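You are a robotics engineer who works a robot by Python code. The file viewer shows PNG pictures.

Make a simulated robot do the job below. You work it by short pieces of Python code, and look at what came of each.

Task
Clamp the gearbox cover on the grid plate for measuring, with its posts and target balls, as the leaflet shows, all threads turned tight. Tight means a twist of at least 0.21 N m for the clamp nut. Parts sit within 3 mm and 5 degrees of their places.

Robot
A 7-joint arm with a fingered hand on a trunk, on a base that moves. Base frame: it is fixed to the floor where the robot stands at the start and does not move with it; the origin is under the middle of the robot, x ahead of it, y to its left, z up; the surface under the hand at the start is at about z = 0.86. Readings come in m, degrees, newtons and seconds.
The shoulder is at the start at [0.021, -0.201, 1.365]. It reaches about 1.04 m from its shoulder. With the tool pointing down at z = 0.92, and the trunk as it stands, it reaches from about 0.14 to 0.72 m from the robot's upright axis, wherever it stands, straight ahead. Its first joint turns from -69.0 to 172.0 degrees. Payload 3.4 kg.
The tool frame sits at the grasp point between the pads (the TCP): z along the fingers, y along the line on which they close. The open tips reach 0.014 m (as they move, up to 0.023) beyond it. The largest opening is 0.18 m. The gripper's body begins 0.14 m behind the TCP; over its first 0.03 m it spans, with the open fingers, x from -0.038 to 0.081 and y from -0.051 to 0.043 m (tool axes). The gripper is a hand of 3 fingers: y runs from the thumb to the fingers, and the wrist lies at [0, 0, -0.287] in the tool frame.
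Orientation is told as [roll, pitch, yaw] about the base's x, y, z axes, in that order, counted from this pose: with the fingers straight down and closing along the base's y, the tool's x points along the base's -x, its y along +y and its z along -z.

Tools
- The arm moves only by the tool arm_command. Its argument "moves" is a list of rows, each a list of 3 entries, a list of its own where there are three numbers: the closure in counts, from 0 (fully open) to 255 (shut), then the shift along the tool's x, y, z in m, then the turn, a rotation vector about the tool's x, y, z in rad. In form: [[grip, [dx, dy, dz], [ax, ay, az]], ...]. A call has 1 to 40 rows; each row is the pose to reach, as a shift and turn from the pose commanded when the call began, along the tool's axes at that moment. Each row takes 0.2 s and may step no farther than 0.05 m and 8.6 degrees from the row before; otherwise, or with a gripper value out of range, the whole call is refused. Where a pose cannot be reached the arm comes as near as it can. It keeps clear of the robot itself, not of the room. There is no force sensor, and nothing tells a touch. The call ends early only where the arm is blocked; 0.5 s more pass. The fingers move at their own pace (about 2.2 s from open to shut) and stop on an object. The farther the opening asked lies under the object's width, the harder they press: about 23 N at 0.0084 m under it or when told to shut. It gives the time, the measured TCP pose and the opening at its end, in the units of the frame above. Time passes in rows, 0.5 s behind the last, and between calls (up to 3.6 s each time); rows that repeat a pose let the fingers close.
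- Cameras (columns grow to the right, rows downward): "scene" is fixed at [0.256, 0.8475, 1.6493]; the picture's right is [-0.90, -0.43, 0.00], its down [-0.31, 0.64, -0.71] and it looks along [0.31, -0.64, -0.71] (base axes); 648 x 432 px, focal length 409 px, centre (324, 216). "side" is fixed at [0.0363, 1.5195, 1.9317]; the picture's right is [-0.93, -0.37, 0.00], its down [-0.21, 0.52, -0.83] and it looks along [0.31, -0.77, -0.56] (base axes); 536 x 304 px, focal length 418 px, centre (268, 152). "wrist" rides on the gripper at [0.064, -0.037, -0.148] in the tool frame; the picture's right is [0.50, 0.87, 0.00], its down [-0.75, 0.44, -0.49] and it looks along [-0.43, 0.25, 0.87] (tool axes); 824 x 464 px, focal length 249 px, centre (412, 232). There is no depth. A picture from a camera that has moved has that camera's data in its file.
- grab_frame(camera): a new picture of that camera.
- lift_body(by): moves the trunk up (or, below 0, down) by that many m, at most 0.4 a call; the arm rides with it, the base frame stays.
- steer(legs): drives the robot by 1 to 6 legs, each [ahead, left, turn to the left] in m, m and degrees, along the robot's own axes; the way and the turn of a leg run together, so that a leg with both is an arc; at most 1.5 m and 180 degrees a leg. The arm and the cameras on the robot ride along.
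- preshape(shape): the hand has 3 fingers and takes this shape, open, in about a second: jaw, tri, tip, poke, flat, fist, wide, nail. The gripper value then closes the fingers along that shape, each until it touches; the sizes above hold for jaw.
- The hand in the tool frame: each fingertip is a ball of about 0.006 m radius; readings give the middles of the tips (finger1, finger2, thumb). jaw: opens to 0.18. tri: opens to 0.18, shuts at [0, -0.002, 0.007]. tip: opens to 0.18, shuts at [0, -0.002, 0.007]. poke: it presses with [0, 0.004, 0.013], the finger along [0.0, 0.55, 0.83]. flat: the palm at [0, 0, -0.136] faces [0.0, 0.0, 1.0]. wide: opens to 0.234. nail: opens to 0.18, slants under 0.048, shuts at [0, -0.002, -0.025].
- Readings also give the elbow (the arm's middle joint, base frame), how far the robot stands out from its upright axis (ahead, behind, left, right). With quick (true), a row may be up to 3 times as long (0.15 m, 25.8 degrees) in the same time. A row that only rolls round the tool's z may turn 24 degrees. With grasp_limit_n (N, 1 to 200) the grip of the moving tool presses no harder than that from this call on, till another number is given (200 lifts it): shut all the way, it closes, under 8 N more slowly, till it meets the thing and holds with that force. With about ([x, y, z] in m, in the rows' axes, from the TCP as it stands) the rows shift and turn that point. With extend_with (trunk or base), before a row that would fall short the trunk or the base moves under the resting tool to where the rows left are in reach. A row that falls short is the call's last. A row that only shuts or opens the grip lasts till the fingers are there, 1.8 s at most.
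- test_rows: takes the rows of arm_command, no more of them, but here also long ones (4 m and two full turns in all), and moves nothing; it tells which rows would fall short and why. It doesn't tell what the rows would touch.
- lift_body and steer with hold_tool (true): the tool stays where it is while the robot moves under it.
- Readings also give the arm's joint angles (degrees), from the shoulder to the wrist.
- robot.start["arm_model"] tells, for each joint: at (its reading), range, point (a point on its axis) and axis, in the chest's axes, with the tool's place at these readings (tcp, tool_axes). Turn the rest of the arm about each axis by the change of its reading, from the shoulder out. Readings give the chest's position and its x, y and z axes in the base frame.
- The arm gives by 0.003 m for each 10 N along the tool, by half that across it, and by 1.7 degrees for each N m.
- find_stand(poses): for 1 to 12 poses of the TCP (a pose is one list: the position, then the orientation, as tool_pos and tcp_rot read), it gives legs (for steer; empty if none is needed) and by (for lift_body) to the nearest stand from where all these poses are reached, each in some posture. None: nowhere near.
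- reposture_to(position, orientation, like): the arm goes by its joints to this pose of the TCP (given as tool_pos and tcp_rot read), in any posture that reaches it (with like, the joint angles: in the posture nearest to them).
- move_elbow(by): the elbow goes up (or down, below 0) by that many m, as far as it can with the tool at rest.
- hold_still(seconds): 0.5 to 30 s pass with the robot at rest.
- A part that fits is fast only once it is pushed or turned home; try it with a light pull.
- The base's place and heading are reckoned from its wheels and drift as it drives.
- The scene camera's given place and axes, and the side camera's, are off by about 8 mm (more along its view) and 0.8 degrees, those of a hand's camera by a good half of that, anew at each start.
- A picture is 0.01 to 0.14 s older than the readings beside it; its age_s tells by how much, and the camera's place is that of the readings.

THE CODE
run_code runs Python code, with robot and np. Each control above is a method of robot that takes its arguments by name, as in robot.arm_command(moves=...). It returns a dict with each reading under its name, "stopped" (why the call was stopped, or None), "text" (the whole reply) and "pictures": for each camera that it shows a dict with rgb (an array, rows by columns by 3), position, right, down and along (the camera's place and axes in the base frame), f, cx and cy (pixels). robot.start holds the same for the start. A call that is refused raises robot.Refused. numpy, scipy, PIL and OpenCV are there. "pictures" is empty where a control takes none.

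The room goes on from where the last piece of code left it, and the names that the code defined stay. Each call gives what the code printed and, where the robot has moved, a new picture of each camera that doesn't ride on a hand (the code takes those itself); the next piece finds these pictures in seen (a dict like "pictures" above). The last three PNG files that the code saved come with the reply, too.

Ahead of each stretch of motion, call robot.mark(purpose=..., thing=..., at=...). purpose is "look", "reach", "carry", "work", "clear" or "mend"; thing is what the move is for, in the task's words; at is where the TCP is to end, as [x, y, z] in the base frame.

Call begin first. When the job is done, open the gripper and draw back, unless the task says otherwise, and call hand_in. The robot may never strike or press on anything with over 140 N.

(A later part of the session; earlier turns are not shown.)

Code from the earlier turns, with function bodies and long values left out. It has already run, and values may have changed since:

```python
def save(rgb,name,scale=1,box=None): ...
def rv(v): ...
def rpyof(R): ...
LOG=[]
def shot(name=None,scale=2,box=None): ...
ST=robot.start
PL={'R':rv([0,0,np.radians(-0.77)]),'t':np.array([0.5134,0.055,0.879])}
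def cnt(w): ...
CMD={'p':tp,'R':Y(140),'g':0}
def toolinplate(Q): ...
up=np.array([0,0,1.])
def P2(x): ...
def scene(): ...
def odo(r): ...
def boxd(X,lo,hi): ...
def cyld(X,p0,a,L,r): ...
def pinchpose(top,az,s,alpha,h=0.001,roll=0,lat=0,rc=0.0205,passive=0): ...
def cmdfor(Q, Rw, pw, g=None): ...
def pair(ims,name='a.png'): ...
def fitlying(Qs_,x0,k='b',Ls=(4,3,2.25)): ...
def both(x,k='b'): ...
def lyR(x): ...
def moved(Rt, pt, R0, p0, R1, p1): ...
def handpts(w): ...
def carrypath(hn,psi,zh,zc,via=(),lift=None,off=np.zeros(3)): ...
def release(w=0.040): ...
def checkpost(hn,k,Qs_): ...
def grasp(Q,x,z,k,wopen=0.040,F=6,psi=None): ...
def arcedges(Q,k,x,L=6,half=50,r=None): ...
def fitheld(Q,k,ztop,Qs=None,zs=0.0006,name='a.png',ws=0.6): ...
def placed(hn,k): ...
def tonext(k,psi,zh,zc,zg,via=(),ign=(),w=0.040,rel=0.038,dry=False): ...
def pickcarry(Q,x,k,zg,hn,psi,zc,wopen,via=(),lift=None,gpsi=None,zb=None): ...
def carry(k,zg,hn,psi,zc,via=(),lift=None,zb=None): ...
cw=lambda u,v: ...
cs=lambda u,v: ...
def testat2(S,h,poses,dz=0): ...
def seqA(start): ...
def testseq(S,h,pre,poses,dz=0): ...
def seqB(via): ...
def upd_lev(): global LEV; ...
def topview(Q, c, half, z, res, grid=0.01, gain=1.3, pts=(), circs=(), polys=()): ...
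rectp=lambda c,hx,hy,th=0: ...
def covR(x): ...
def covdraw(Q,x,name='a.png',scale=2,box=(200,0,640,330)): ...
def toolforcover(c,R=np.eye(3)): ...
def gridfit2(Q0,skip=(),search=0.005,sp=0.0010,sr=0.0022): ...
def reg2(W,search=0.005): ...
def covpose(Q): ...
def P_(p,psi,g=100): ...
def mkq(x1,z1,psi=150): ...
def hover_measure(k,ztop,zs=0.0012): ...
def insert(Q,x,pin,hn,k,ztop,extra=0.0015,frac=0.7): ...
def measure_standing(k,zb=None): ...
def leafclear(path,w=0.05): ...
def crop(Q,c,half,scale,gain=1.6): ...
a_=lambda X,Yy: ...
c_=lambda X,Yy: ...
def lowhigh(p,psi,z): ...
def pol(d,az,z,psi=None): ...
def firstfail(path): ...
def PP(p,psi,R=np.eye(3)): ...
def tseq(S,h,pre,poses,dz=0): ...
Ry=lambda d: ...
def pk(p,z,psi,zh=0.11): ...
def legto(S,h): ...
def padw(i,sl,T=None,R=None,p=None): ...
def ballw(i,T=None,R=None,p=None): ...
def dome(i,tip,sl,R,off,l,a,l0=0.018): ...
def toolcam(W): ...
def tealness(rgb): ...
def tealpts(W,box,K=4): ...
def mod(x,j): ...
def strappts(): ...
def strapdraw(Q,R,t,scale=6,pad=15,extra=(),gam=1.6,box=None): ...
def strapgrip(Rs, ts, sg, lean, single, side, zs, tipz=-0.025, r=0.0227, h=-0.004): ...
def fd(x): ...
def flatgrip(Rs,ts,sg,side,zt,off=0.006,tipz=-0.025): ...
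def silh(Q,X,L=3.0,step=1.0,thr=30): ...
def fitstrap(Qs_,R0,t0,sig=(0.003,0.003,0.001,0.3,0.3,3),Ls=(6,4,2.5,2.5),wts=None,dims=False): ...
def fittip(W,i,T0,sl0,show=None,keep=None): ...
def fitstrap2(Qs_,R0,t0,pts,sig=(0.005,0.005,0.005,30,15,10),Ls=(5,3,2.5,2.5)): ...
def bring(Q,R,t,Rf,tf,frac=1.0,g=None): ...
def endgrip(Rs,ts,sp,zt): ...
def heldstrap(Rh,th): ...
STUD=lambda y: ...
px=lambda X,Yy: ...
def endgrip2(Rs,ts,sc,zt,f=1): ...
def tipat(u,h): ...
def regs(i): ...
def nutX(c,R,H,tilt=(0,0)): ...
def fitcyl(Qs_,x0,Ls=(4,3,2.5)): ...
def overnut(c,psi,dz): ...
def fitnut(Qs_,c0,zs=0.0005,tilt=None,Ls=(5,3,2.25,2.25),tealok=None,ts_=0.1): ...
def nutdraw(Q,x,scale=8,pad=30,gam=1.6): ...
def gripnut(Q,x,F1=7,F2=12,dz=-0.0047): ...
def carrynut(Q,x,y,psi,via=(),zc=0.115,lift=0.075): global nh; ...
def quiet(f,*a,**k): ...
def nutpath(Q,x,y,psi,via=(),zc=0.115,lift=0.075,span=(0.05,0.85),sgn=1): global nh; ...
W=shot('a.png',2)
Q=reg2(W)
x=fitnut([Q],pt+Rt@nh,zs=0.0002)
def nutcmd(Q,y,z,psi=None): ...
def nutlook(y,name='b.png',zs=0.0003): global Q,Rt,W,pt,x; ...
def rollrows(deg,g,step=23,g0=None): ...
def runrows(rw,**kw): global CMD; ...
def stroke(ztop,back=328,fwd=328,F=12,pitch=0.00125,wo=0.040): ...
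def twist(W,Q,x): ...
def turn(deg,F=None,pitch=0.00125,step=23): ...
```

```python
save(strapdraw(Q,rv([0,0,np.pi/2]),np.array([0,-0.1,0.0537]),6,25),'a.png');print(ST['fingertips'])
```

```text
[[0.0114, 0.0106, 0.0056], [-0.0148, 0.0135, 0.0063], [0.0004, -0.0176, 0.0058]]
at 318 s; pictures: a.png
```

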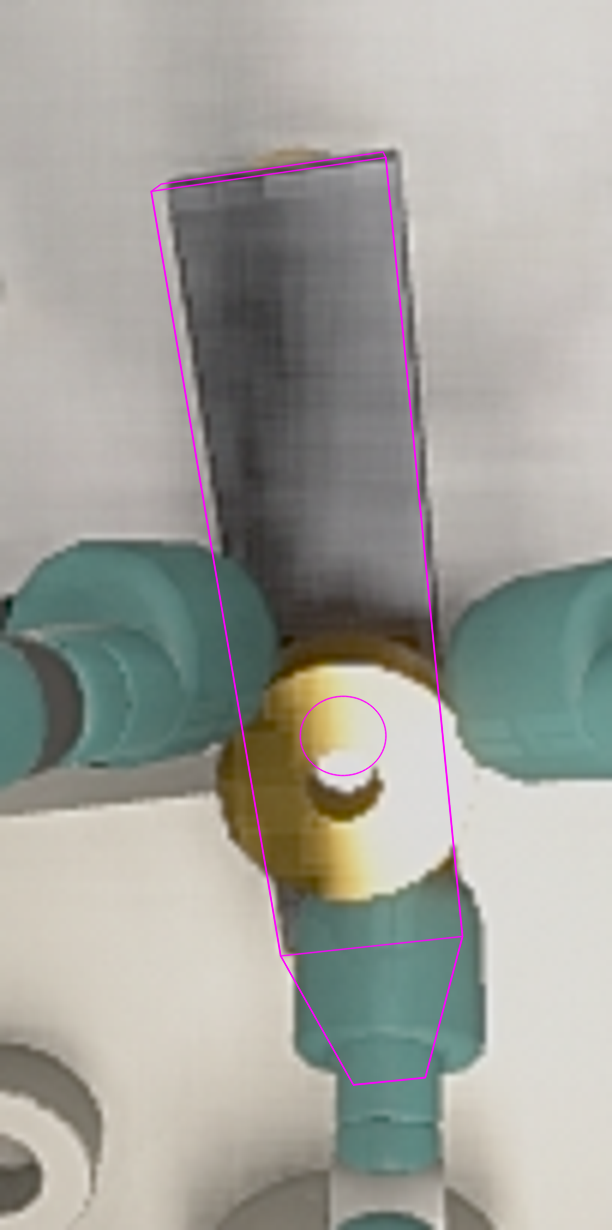

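```python
r=turn(18,F=200,step=9);print(r['fingertips'])
W=shot();Q=reg2(W);Rt,pt=toolinplate(Q);print('stud in tool',Rt.T@(np.array([0,-0.1,0.0665])-pt)*1000)
save(strapdraw(Q,rv([0,0,np.pi/2]),np.array([0,-0.1,0.0537]),6,25),'a.png')
```

```text
t 318.9 pos [0.5284, -0.045, 0.9507] rot [-0.6, -0.3, 33.6] w 0.0098 q [38.3, 107.5, -69.5, 118.9, -93.4, 57.6, 128.9] stopped None
  rows 2 read-cmd mm [ 5.4 -5.8 -1.8] deg [-0.25  0.12 -0.2 ] [40.0, -300.0]
[[-0.0167, -0.0003, -0.0029], [-0.0056, -0.0152, 0.0], [0.0002, -0.0102, 0.0047]]
holes ['A4', 'A5', 'A6', 'A7', 'B7', 'D7', 'E7'] rms 0.13 shift mm [ 0.9 -2.5 -0.4]
tool in plate mm [   7.41 -104.61   68.25] cmd [  0.95 -96.45  70.04] rpy [-0.61 -0.28 34.03]
stud in tool [3.565  7.9863 1.6499]
at 319 s; pictures: scene, side, a.png
```

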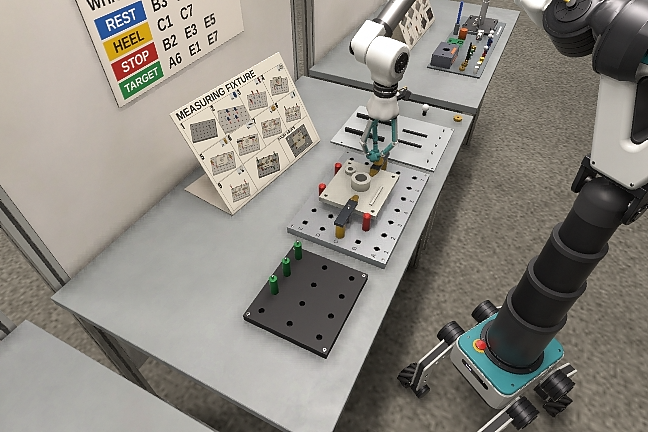

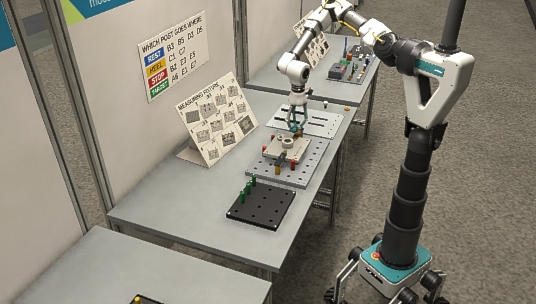

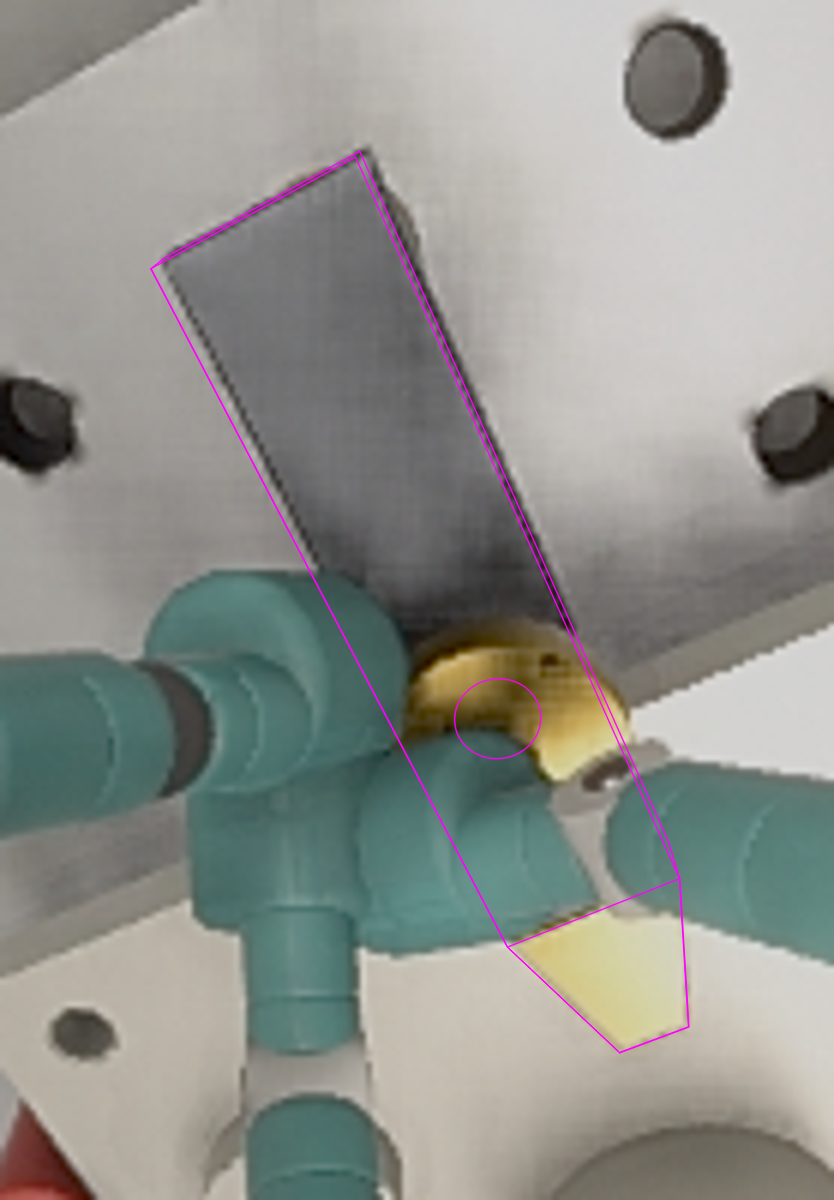

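```python
robot.mark(purpose='mend',thing='clamp nut',at=[float(a) for a in CMD['p']+0.016*up])
r=runrows([[255,[0,0,-0.005],[0,0,0]],[cnt(0.024),[0,0,-0.012],[0,0,0]],[cnt(0.040),[0,0,-0.016],[0,0,0]]],grasp_limit_n=3);print(r['fingertips'])
W=shot('b.png',2);Q=reg2(W);Rt,pt=toolinplate(Q)
x=fitnut([Q],np.array([0,-0.1,0.0665]),zs=0.001)
pair([strapdraw(Q,rv([0,0,np.pi/2]),np.array([0,-0.1,0.0537]),5,25),nutdraw(Q,x)],'a.png')
```

```text
t 320.6 pos [0.5222, -0.0402, 0.9667] rot [-0.2, -0.1, 33.6] w 0.0406 q [38.8, 108.8, -68.5, 119.7, -91.1, 58.5, 127.7] stopped None
  rows 3 read-cmd mm [-0.6 -1.  -1.8] deg [-0.03  0.51 -0.2 ] [40.0, -300.0]
[[0.023, 0.0129, 0.0076], [-0.0228, 0.0133, 0.0077], [0.0001, -0.0265, 0.0071]]
holes ['A6', 'A7', 'B7', 'D7', 'E7'] rms 0.1 shift mm [ 0.3 -1.9  0.1]
tool in plate mm [  0.04 -99.98  84.88] cmd [  0.76 -96.42  86.04] rpy [-0.18 -0.03 34.12]
nut [  2.64 -94.13  55.81] tilt [-0.  0.] res 0.32 [139]
at 321 s; pictures: scene, side, b.png, a.png
```

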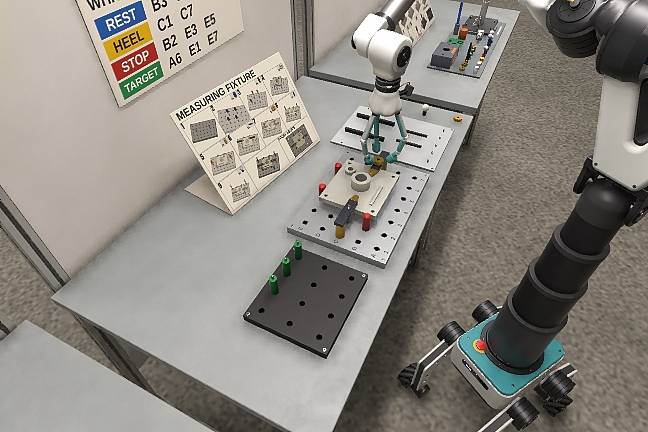

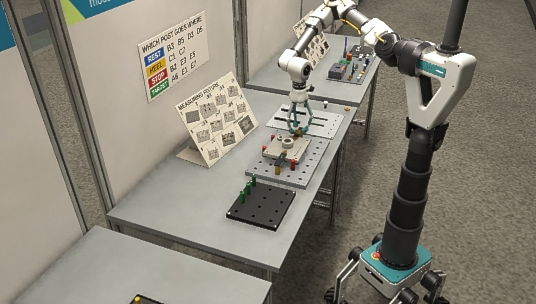

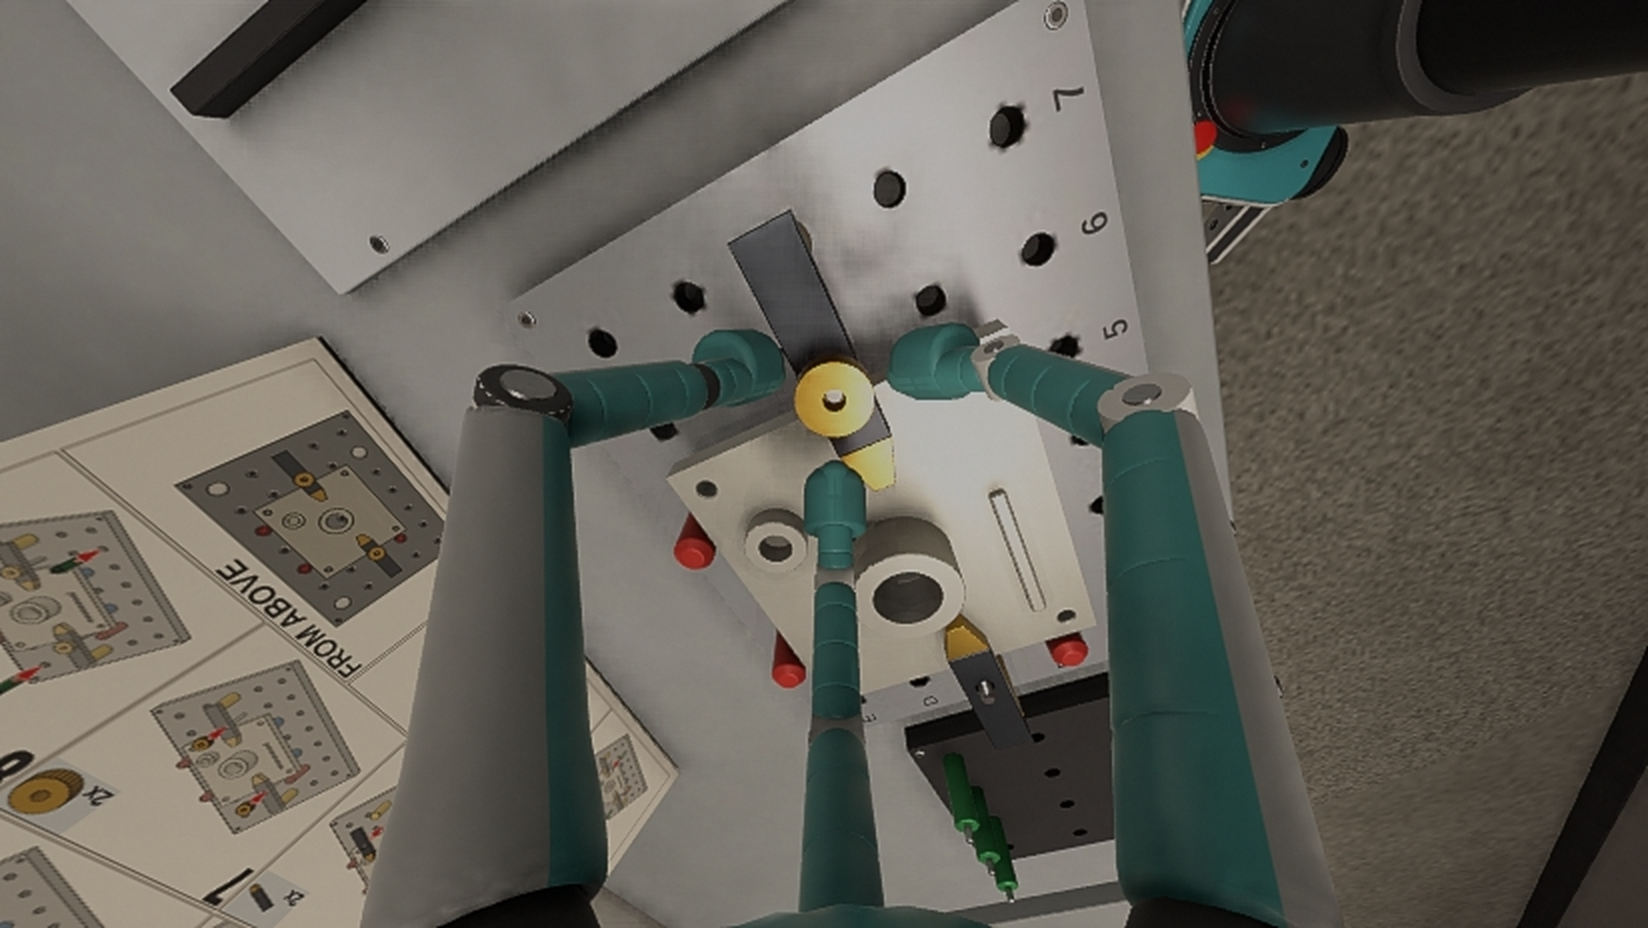

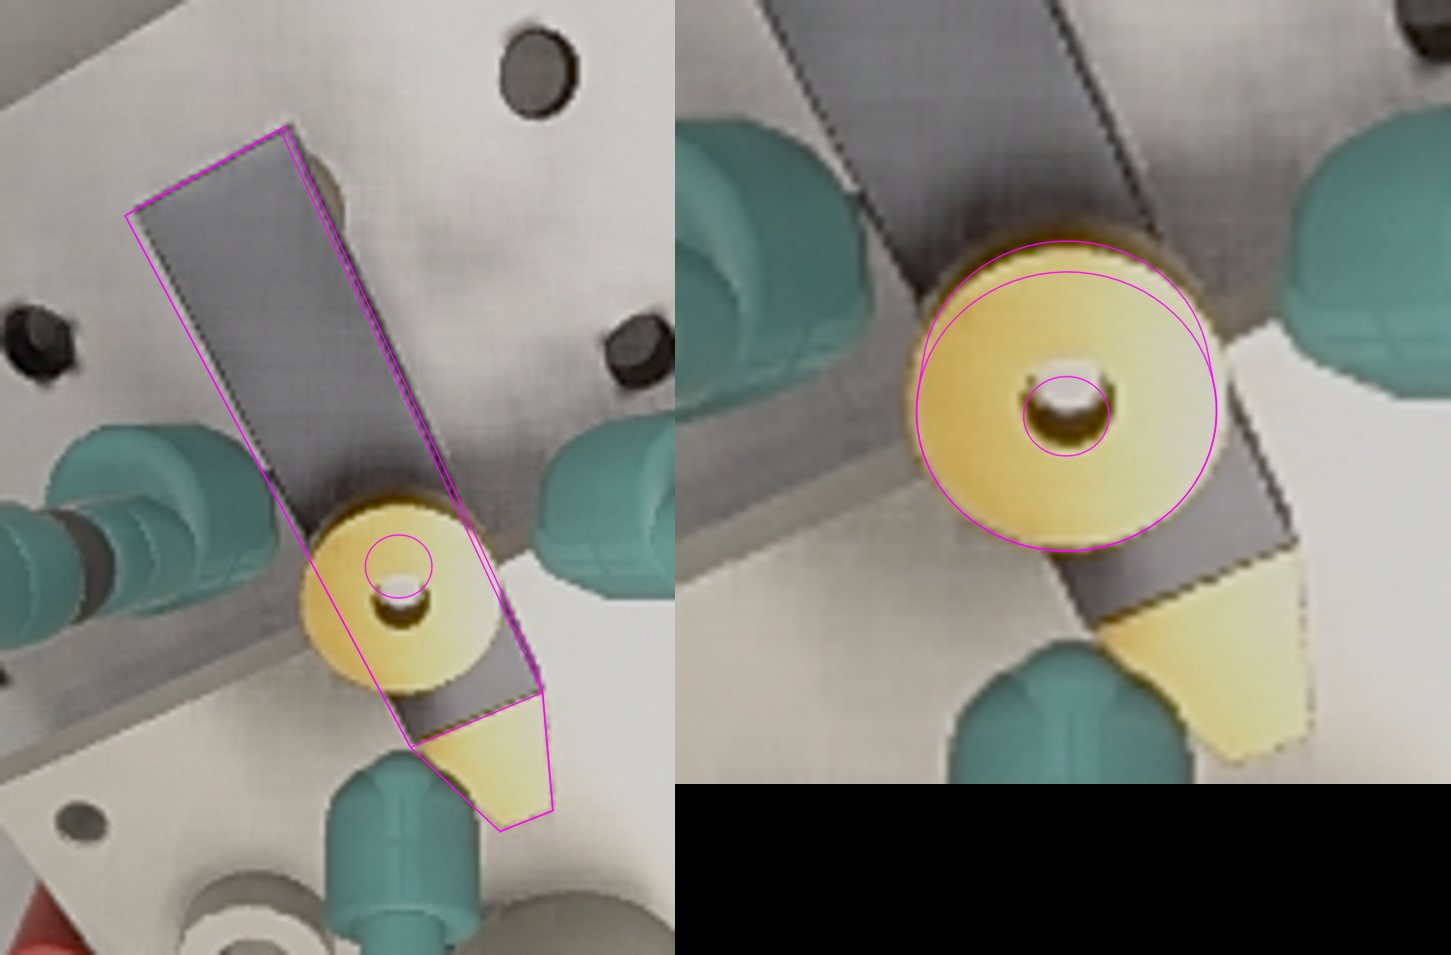

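```python
import inspect
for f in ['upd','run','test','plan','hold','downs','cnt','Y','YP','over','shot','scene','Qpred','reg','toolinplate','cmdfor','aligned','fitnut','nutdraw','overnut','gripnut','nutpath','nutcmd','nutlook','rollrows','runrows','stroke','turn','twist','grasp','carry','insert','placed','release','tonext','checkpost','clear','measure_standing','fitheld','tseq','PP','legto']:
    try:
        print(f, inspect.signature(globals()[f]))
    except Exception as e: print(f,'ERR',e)
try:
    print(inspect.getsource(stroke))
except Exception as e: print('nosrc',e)
Q=shot() if len(inspect.signature(shot).parameters)==0 else None
```

```text
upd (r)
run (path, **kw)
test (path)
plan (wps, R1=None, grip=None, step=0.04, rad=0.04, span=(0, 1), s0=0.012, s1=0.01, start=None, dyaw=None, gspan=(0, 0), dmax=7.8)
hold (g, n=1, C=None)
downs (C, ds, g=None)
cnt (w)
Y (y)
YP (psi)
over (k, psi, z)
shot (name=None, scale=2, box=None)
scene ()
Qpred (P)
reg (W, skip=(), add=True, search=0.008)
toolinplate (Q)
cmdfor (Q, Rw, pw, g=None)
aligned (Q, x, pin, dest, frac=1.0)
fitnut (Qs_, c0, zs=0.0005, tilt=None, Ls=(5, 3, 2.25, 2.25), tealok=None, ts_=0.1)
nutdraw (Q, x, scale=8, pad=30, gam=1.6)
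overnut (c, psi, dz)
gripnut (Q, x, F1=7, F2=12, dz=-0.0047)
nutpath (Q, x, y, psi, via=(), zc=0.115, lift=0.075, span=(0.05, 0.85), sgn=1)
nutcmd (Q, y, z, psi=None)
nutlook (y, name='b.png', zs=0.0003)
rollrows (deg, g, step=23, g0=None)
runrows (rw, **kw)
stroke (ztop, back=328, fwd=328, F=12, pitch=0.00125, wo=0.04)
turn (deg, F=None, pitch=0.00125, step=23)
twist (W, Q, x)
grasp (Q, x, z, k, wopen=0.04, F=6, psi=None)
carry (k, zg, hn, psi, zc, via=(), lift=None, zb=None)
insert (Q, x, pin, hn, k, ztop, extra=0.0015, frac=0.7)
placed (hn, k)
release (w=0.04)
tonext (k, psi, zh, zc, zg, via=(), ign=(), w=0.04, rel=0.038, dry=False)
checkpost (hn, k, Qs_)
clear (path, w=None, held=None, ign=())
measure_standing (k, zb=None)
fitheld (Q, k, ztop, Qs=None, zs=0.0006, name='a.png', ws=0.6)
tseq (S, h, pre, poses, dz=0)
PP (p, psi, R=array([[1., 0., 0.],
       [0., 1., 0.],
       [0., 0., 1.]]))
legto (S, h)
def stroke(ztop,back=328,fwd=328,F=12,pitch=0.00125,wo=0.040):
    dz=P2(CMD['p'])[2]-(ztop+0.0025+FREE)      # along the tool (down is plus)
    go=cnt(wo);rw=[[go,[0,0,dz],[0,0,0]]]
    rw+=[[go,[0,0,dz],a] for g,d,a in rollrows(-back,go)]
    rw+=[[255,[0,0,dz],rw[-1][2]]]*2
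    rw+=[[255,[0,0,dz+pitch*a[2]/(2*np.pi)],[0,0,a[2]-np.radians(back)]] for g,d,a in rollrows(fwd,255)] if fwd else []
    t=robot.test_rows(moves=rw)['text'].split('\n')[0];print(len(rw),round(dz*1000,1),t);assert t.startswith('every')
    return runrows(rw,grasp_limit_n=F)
at 321 s; pictures: none, as the robot has not moved
```

```python
W=shot('a.png');save(scene()['rgb'],'b.png',3)
print(ST['text'])
for L in LOG[-14:]:
    print(L['time'],L['tool_pos'],L['tcp_rot'],L['grip_width'],np.round(np.array(L['fingertips'])*1000,1).tolist(), np.round(rpyof(L['cmd']['R']),1) if 'cmd' in L else '')
```

```text
time: 320.6
tool_pos: [0.5222, -0.0402, 0.9667]
tcp_rot: [-0.2, -0.1, 33.6]
grip_width: 0.0406
shape: tri
fingertips: [[0.023, 0.0129, 0.0076], [-0.0228, 0.0133, 0.0077], [0.0001, -0.0265, 0.0071]]
joint angles: [38.8, 108.8, -68.5, 119.7, -91.1, 58.5, 127.7]
elbow: [0.4471, -0.3349, 1.4437]
joints allow a turn about the tool's z of: [40.0, -300.0]
trunk travel left (down, up): [-0.468, 0.075]
robot x, y, heading: [-0.0176, 0.0066, 56.8]
stands out: [0.33, 0.287, 0.265, 0.65]
chest position: [-0.0101, 0.0008, 1.362]
chest axes: [[0.5458, 0.8379, -0.0037], [-0.8379, 0.5458, 0.0062], [0.0072, -0.0003, 1.0]]
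273.5 [0.5206, -0.0397, 0.9567] [0.1, -0.3, -42.6] 0.0274 [[14.9, 9.7, 6.3], [-15.7, 9.4, 6.7], [0.4, -19.6, 5.8]] [  0.4  -0.6 -42.2]
275.5 [0.5213, -0.0404, 0.9553] [0.1, 0.2, 179.4] 0.0283 [[15.9, 9.0, 5.7], [-15.7, 9.4, 6.7], [0.4, -19.6, 5.8]] 
277.9 [0.5211, -0.0396, 0.9547] [0.0, 0.0, -0.5] 0.028 [[15.0, 9.0, 6.6], [-15.7, 9.4, 6.7], [0.4, -19.6, 5.8]] 
286.2 [0.5208, -0.0412, 0.9541] [-0.2, -0.2, -0.5] 0.0242 [[14.9, 9.0, 7.0], [-16.8, 8.8, 6.3], [0.0, -18.2, 7.0]] 
294.6 [0.5219, -0.0419, 0.953] [0.0, 0.2, 127.4] 0.0265 [[14.9, 9.0, 7.0], [-15.9, 9.3, 7.5], [0.0, -18.2, 7.0]] 
296.5 [0.5217, -0.0389, 0.9514] [-0.3, -0.1, 1.7] 0.0265 [[15.0, 9.1, 6.0], [-15.9, 9.3, 7.5], [0.0, -18.2, 7.0]] 
304.1 [0.5232, -0.0403, 0.9506] [0.1, 0.1, -147.5] 0.0268 [[15.4, 9.4, 6.8], [-15.9, 9.8, 6.7], [0.0, -18.2, 7.0]] 
305.6 [0.5219, -0.0397, 0.9512] [0.0, 0.2, 120.5] 0.0262 [[14.8, 8.6, 6.3], [-15.7, 9.3, 6.6], [0.0, -18.2, 7.0]] 
307.3 [0.5205, -0.0405, 0.9514] [-0.3, 0.0, 5.5] 0.0266 [[13.7, 9.0, 5.2], [-15.7, 9.3, 6.6], [-0.4, -18.6, 7.4]] 
314.9 [0.5226, -0.0384, 0.9509] [0.1, 0.0, 166.6] 0.0259 [[16.3, 9.5, 6.9], [-15.7, 9.3, 6.6], [0.4, -17.6, 5.8]] 
316.4 [0.5229, -0.0389, 0.9505] [-0.2, 0.4, 86.8] 0.0259 [[16.7, 7.2, 6.9], [-15.3, 11.3, 7.4], [0.4, -17.6, 5.8]] 
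317.8 [0.5194, -0.0432, 0.9507] [0.1, 0.1, 52.1] 0.0268 [[11.4, 10.6, 5.6], [-14.8, 13.5, 6.3], [0.4, -17.6, 5.8]] 
318.9 [0.5284, -0.045, 0.9507] [-0.6, -0.3, 33.6] 0.0098 [[-16.7, -0.3, -2.9], [-5.6, -15.2, 0.0], [0.2, -10.2, 4.7]] 
320.6 [0.5222, -0.0402, 0.9667] [-0.2, -0.1, 33.6] 0.0406 [[23.0, 12.9, 7.6], [-22.8, 13.3, 7.7], [0.1, -26.5, 7.1]]
at 321 s; pictures: a.png, b.png
```

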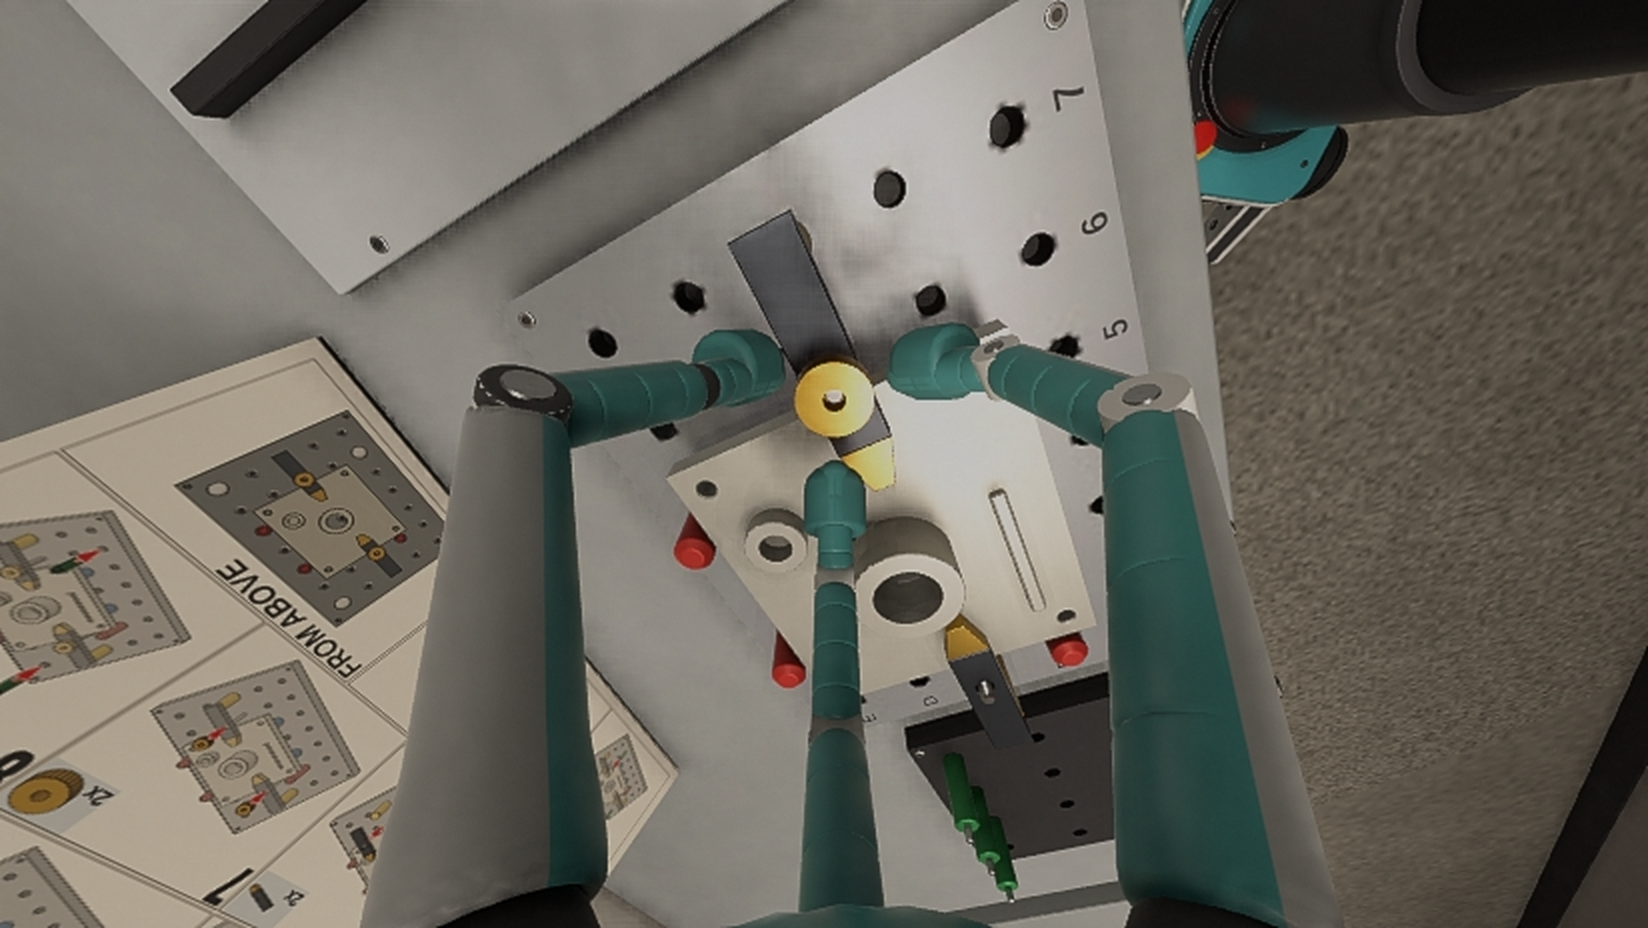

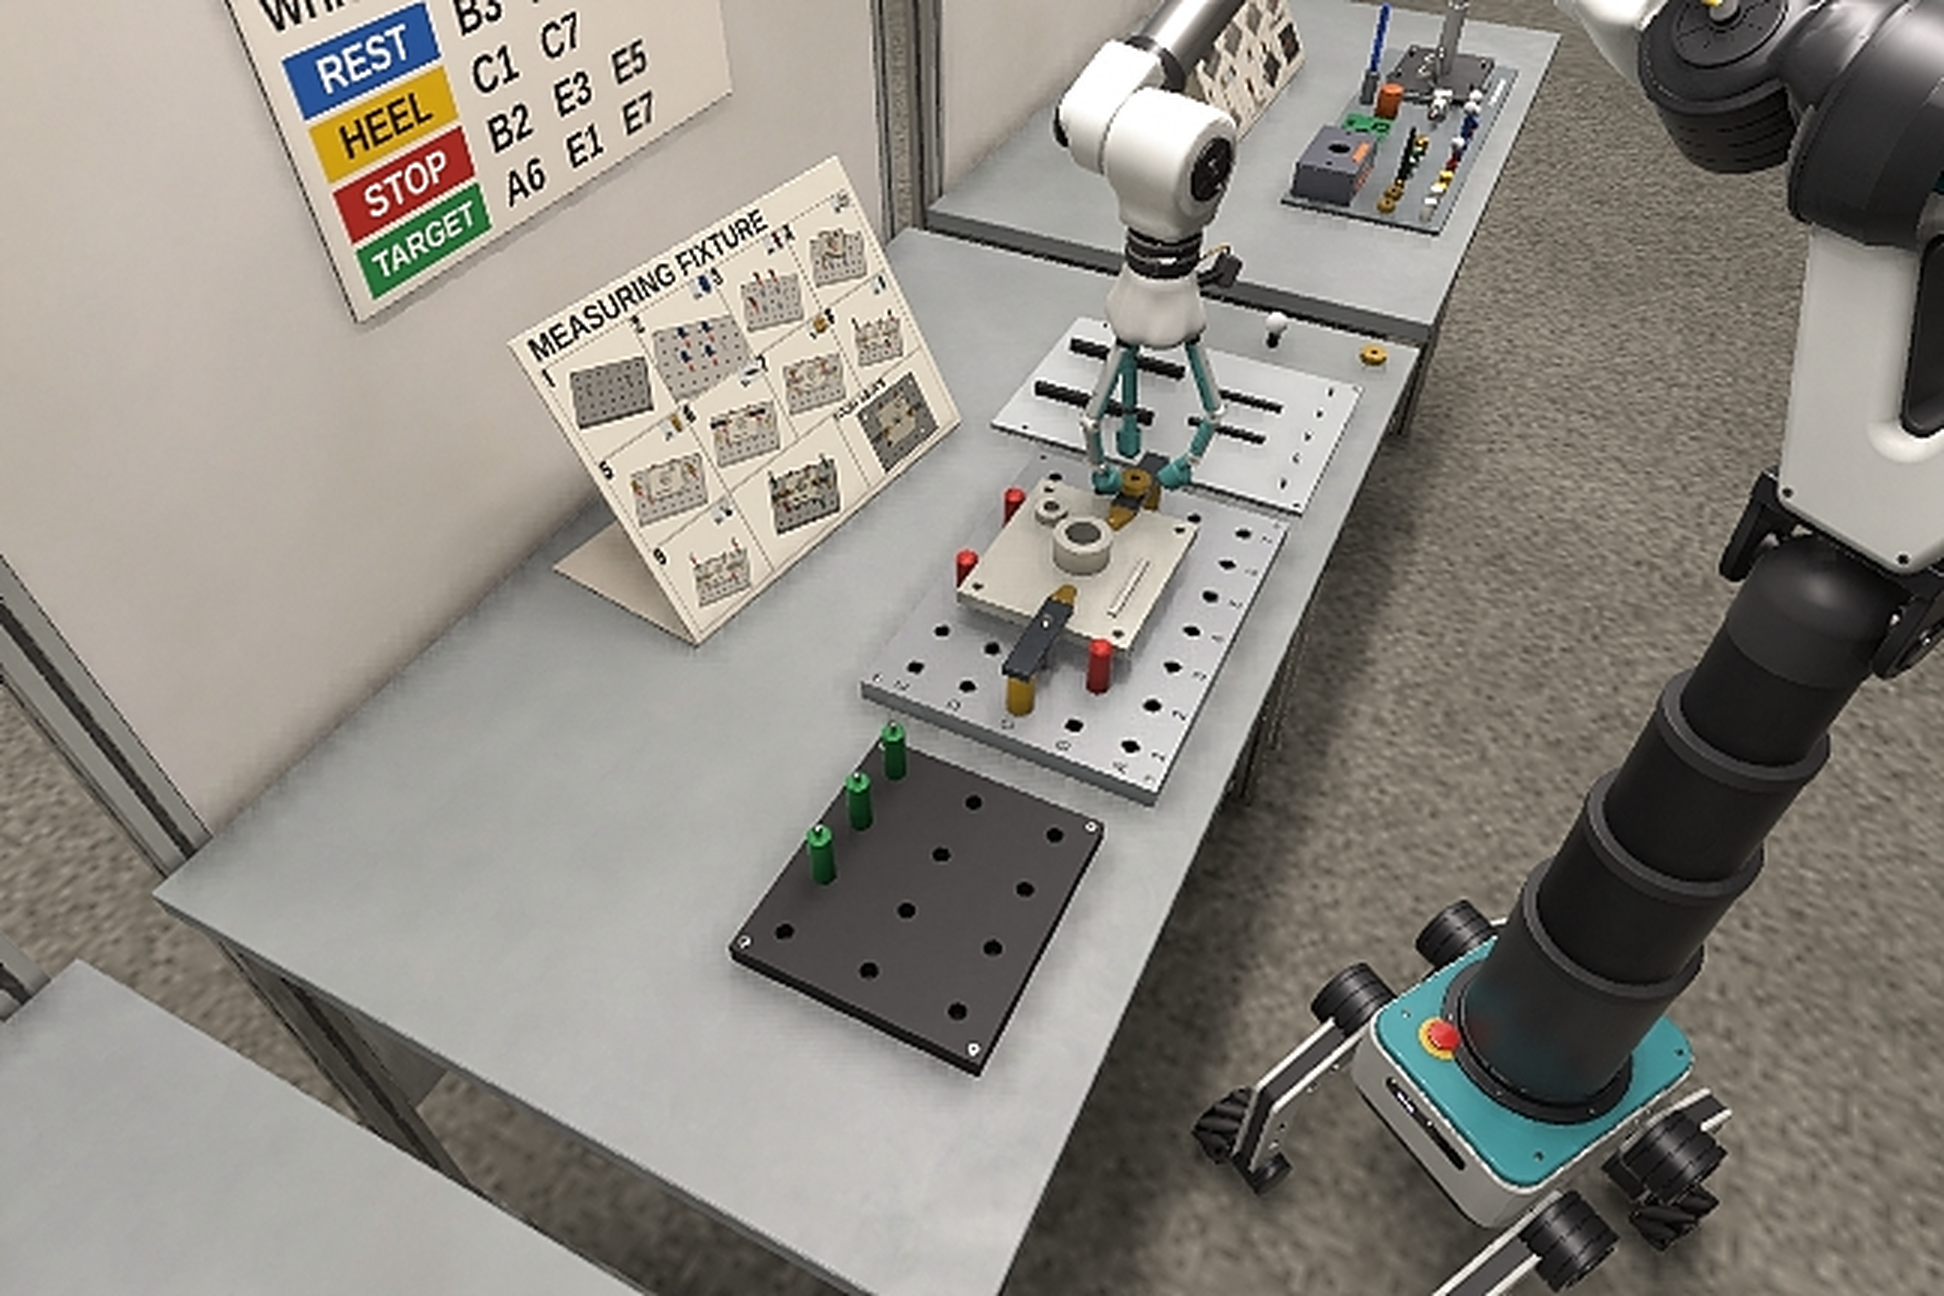

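```python
Q=reg2(W);print(np.round(rpyof(PL['R'].T@CMD['R']),2))
robot.mark(purpose='mend',thing='clamp nut',at=[float(a) for a in CMD['p']-0.0158*up])
dz=P2(CMD['p'])[2]-0.0702;go=cnt(0.040)
rw=[[go,[0,0,dz*f],[0,0,-np.radians(a)]] for f,a in ((0.25,7),(0.6,15),(0.88,22),(1,26))]
rw+=[[go,rw[-1][1],rw[-1][2]]]+[[255,rw[-1][1],rw[-1][2]]]*2
print(robot.test_rows(moves=rw)['text'].split('\n')[0])
r=runrows(rw,grasp_limit_n=15)
nutlook(-0.1);print(np.round(rpyof(PL['R'].T@CMD['R']),2))
```

```text
holes ['A6', 'A7', 'B7', 'D7', 'E7'] rms 0.1 shift mm [ 0.3 -1.9  0.1]
tool in plate mm [  0.04 -99.97  84.88] cmd [  0.76 -96.42  86.04] rpy [-0.18 -0.03 34.12]
[-0.48 -0.52 34.26]
every row is in reach
t 323.0 pos [0.5219, -0.0407, 0.95] rot [0.0, 0.3, 59.6] w 0.0257 q [37.2, 107.3, -69.0, 118.5, -92.4, 56.9, 102.4] stopped None
  rows 7 read-cmd mm [-1.1 -1.5 -2.7] deg [-0.18  0.86 -0.2 ] [70.0, -270.0]
holes ['A1', 'A2', 'A3', 'A4', 'A7', 'B7', 'D7', 'E7'] rms 0.11 shift mm [ 0.9 -1.5  0.5]
tool in plate mm [  0.47 -99.79  68.17] cmd [  0.95 -96.45  70.2 ] rpy [ 0.03  0.16 59.98]
nut [  0.07 -98.57  65.55] tilt [ 0. -0.] res 0.21 [41]
in tool [-0.87  0.95  2.61] tips az [ 1.  -3.4  0.6] -0.6 r [17.9 18.9 18.6] z [8.  6.5 6.7]
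[-0.66 -0.26 60.26]
at 323 s; pictures: scene, side, b.png
```

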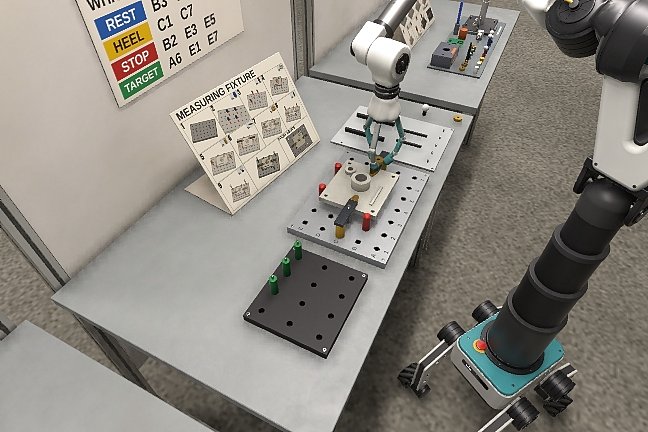

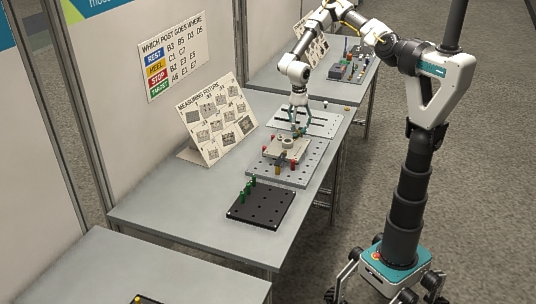

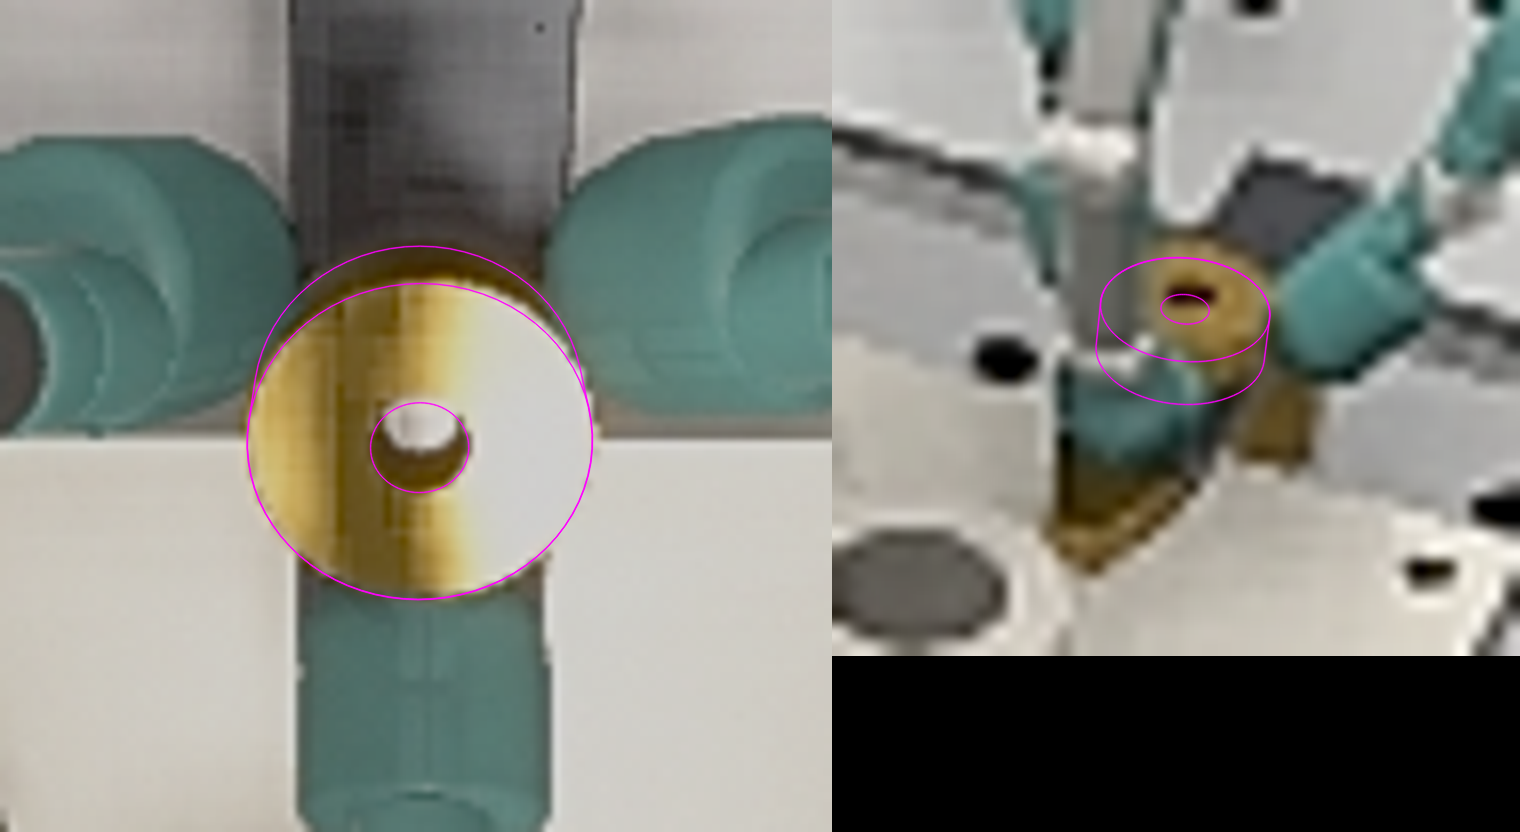

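```python
robot.mark(purpose='work',thing='clamp nut',at=[float(a) for a in CMD['p']])
T0=np.array(ST['fingertips']);W0=W;Q0=Q
r=turn(24,step=8.1,pitch=0)
nutlook(-0.1);print(np.round(rpyof(PL['R'].T@CMD['R']),2),np.round(np.array(ST['fingertips'])*1000,1))
```

```text
t 324.2 pos [0.5218, -0.0405, 0.9497] rot [-0.1, -0.3, 35.9] w 0.0249 q [36.7, 107.4, -68.7, 118.8, -92.7, 56.4, 126.3] stopped None
  rows 3 read-cmd mm [-1.2 -1.3 -3. ] deg [0.17 0.4  0.11] [40.0, -290.0]
holes ['A6', 'A7', 'B7', 'D7', 'E7'] rms 0.11 shift mm [ 0.7 -2.5  0.3]
tool in plate mm [  0.27 -99.87  67.66] cmd [  0.95 -96.45  70.2 ] rpy [-0.15 -0.19 36.43]
nut [  0.27 -98.63  65.16] tilt [0. 0.] res 0.11 [51]
in tool [-0.73  1.    2.5 ] tips az [-15.8 -17.5   0.6] -10.9 r [16.7 17.5 17.9] z [7.  6.  6.8]
[-0.49 -0.51 36.26] [[ 16.2   4.1   7. ]
 [-11.8  12.9   6. ]
 [  0.2 -17.9   6.8]]
at 324 s; pictures: scene, side, b.png
```

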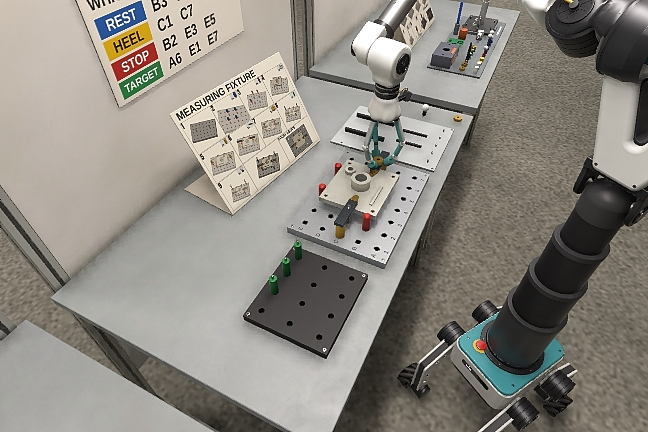

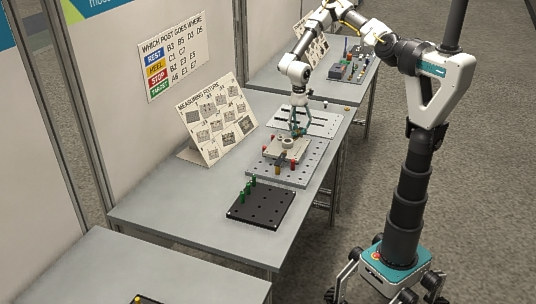

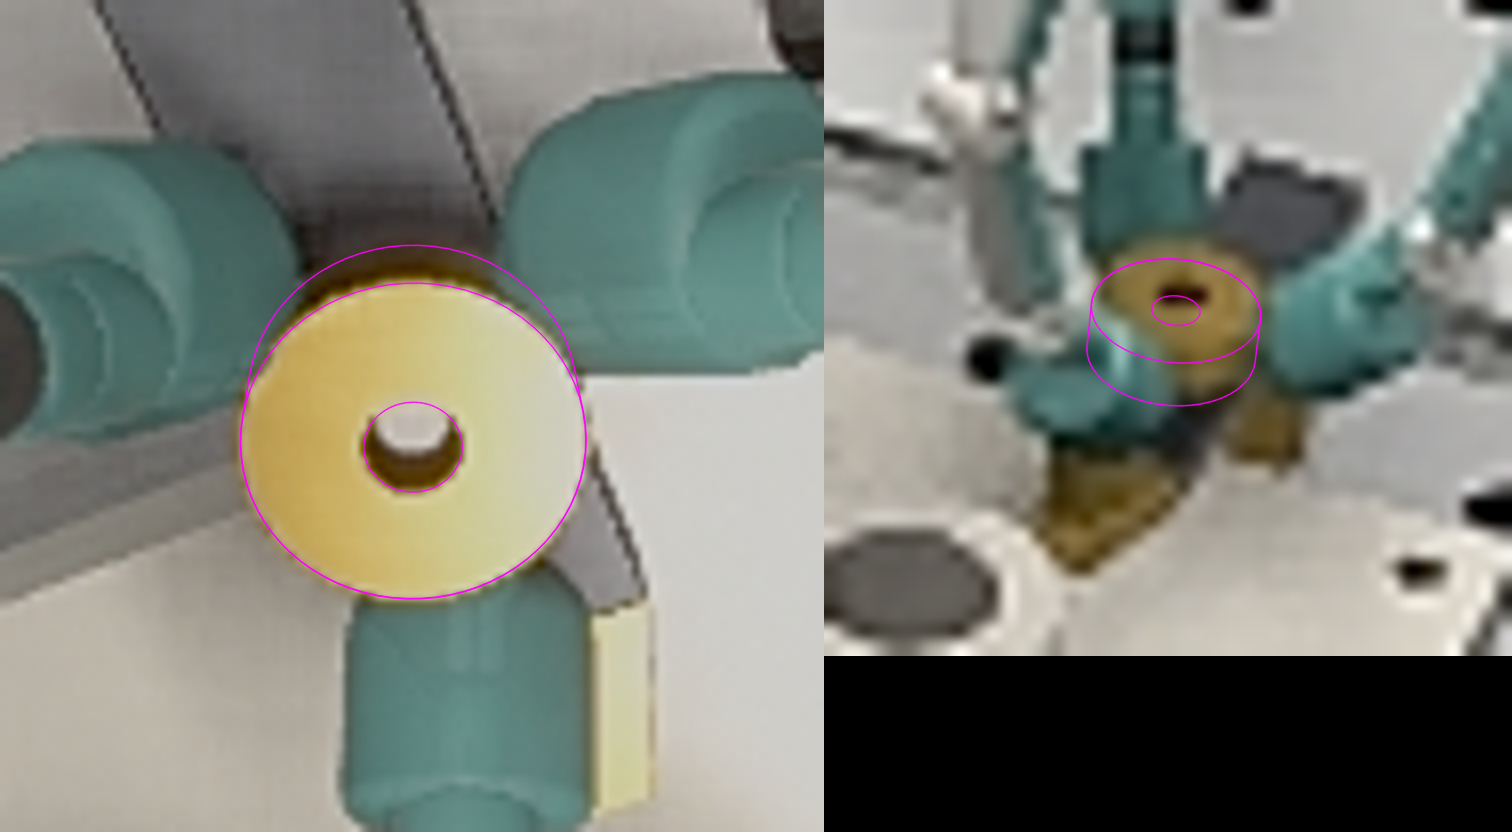

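```python
W1=W;Q1=Q
r=turn(7,step=8.1,pitch=0)
nutlook(-0.1);print(np.round(rpyof(PL['R'].T@CMD['R']),2),np.round(np.array(ST['fingertips'])*1000,1))
for w_,q_ in ((W0,Q0),(W1,Q1),(W,Q)): print(twist(w_,q_,np.array([0,-0.0986,0.0655])))
```

```text
t 325.1 pos [0.5208, -0.0398, 0.9506] rot [-0.1, 0.0, 29.1] w 0.0257 q [36.5, 107.4, -68.6, 118.7, -92.5, 56.5, 133.0] stopped None
  rows 1 read-cmd mm [-2.2 -0.6 -2.1] deg [-0.01  0.66  0.3 ] [40.0, -300.0]
holes ['A5', 'A6', 'A7', 'B7', 'D7'] rms 0.14 shift mm [ 0.7 -2.6 -0.6]
tool in plate mm [  -0.18 -100.04   67.97] cmd [  0.95 -96.45  70.2 ] rpy [-0.08 -0.06 29.66]
nut [  0.33 -98.95  65.74] tilt [0. 0.] res 0.16 [78]
in tool [-0.98  0.69  2.23] tips az [-13.7 -15.9   0.6] -9.7 r [16.8 18.4 17.9] z [6.7 5.6 6.8]
[-0.43 -0.56 29.26] [[ 16.1   4.7   6.7]
 [-12.8  13.2   5.6]
 [  0.2 -17.9   6.8]]
0.44
6.34
5.88
at 325 s; pictures: scene, side, b.png
```

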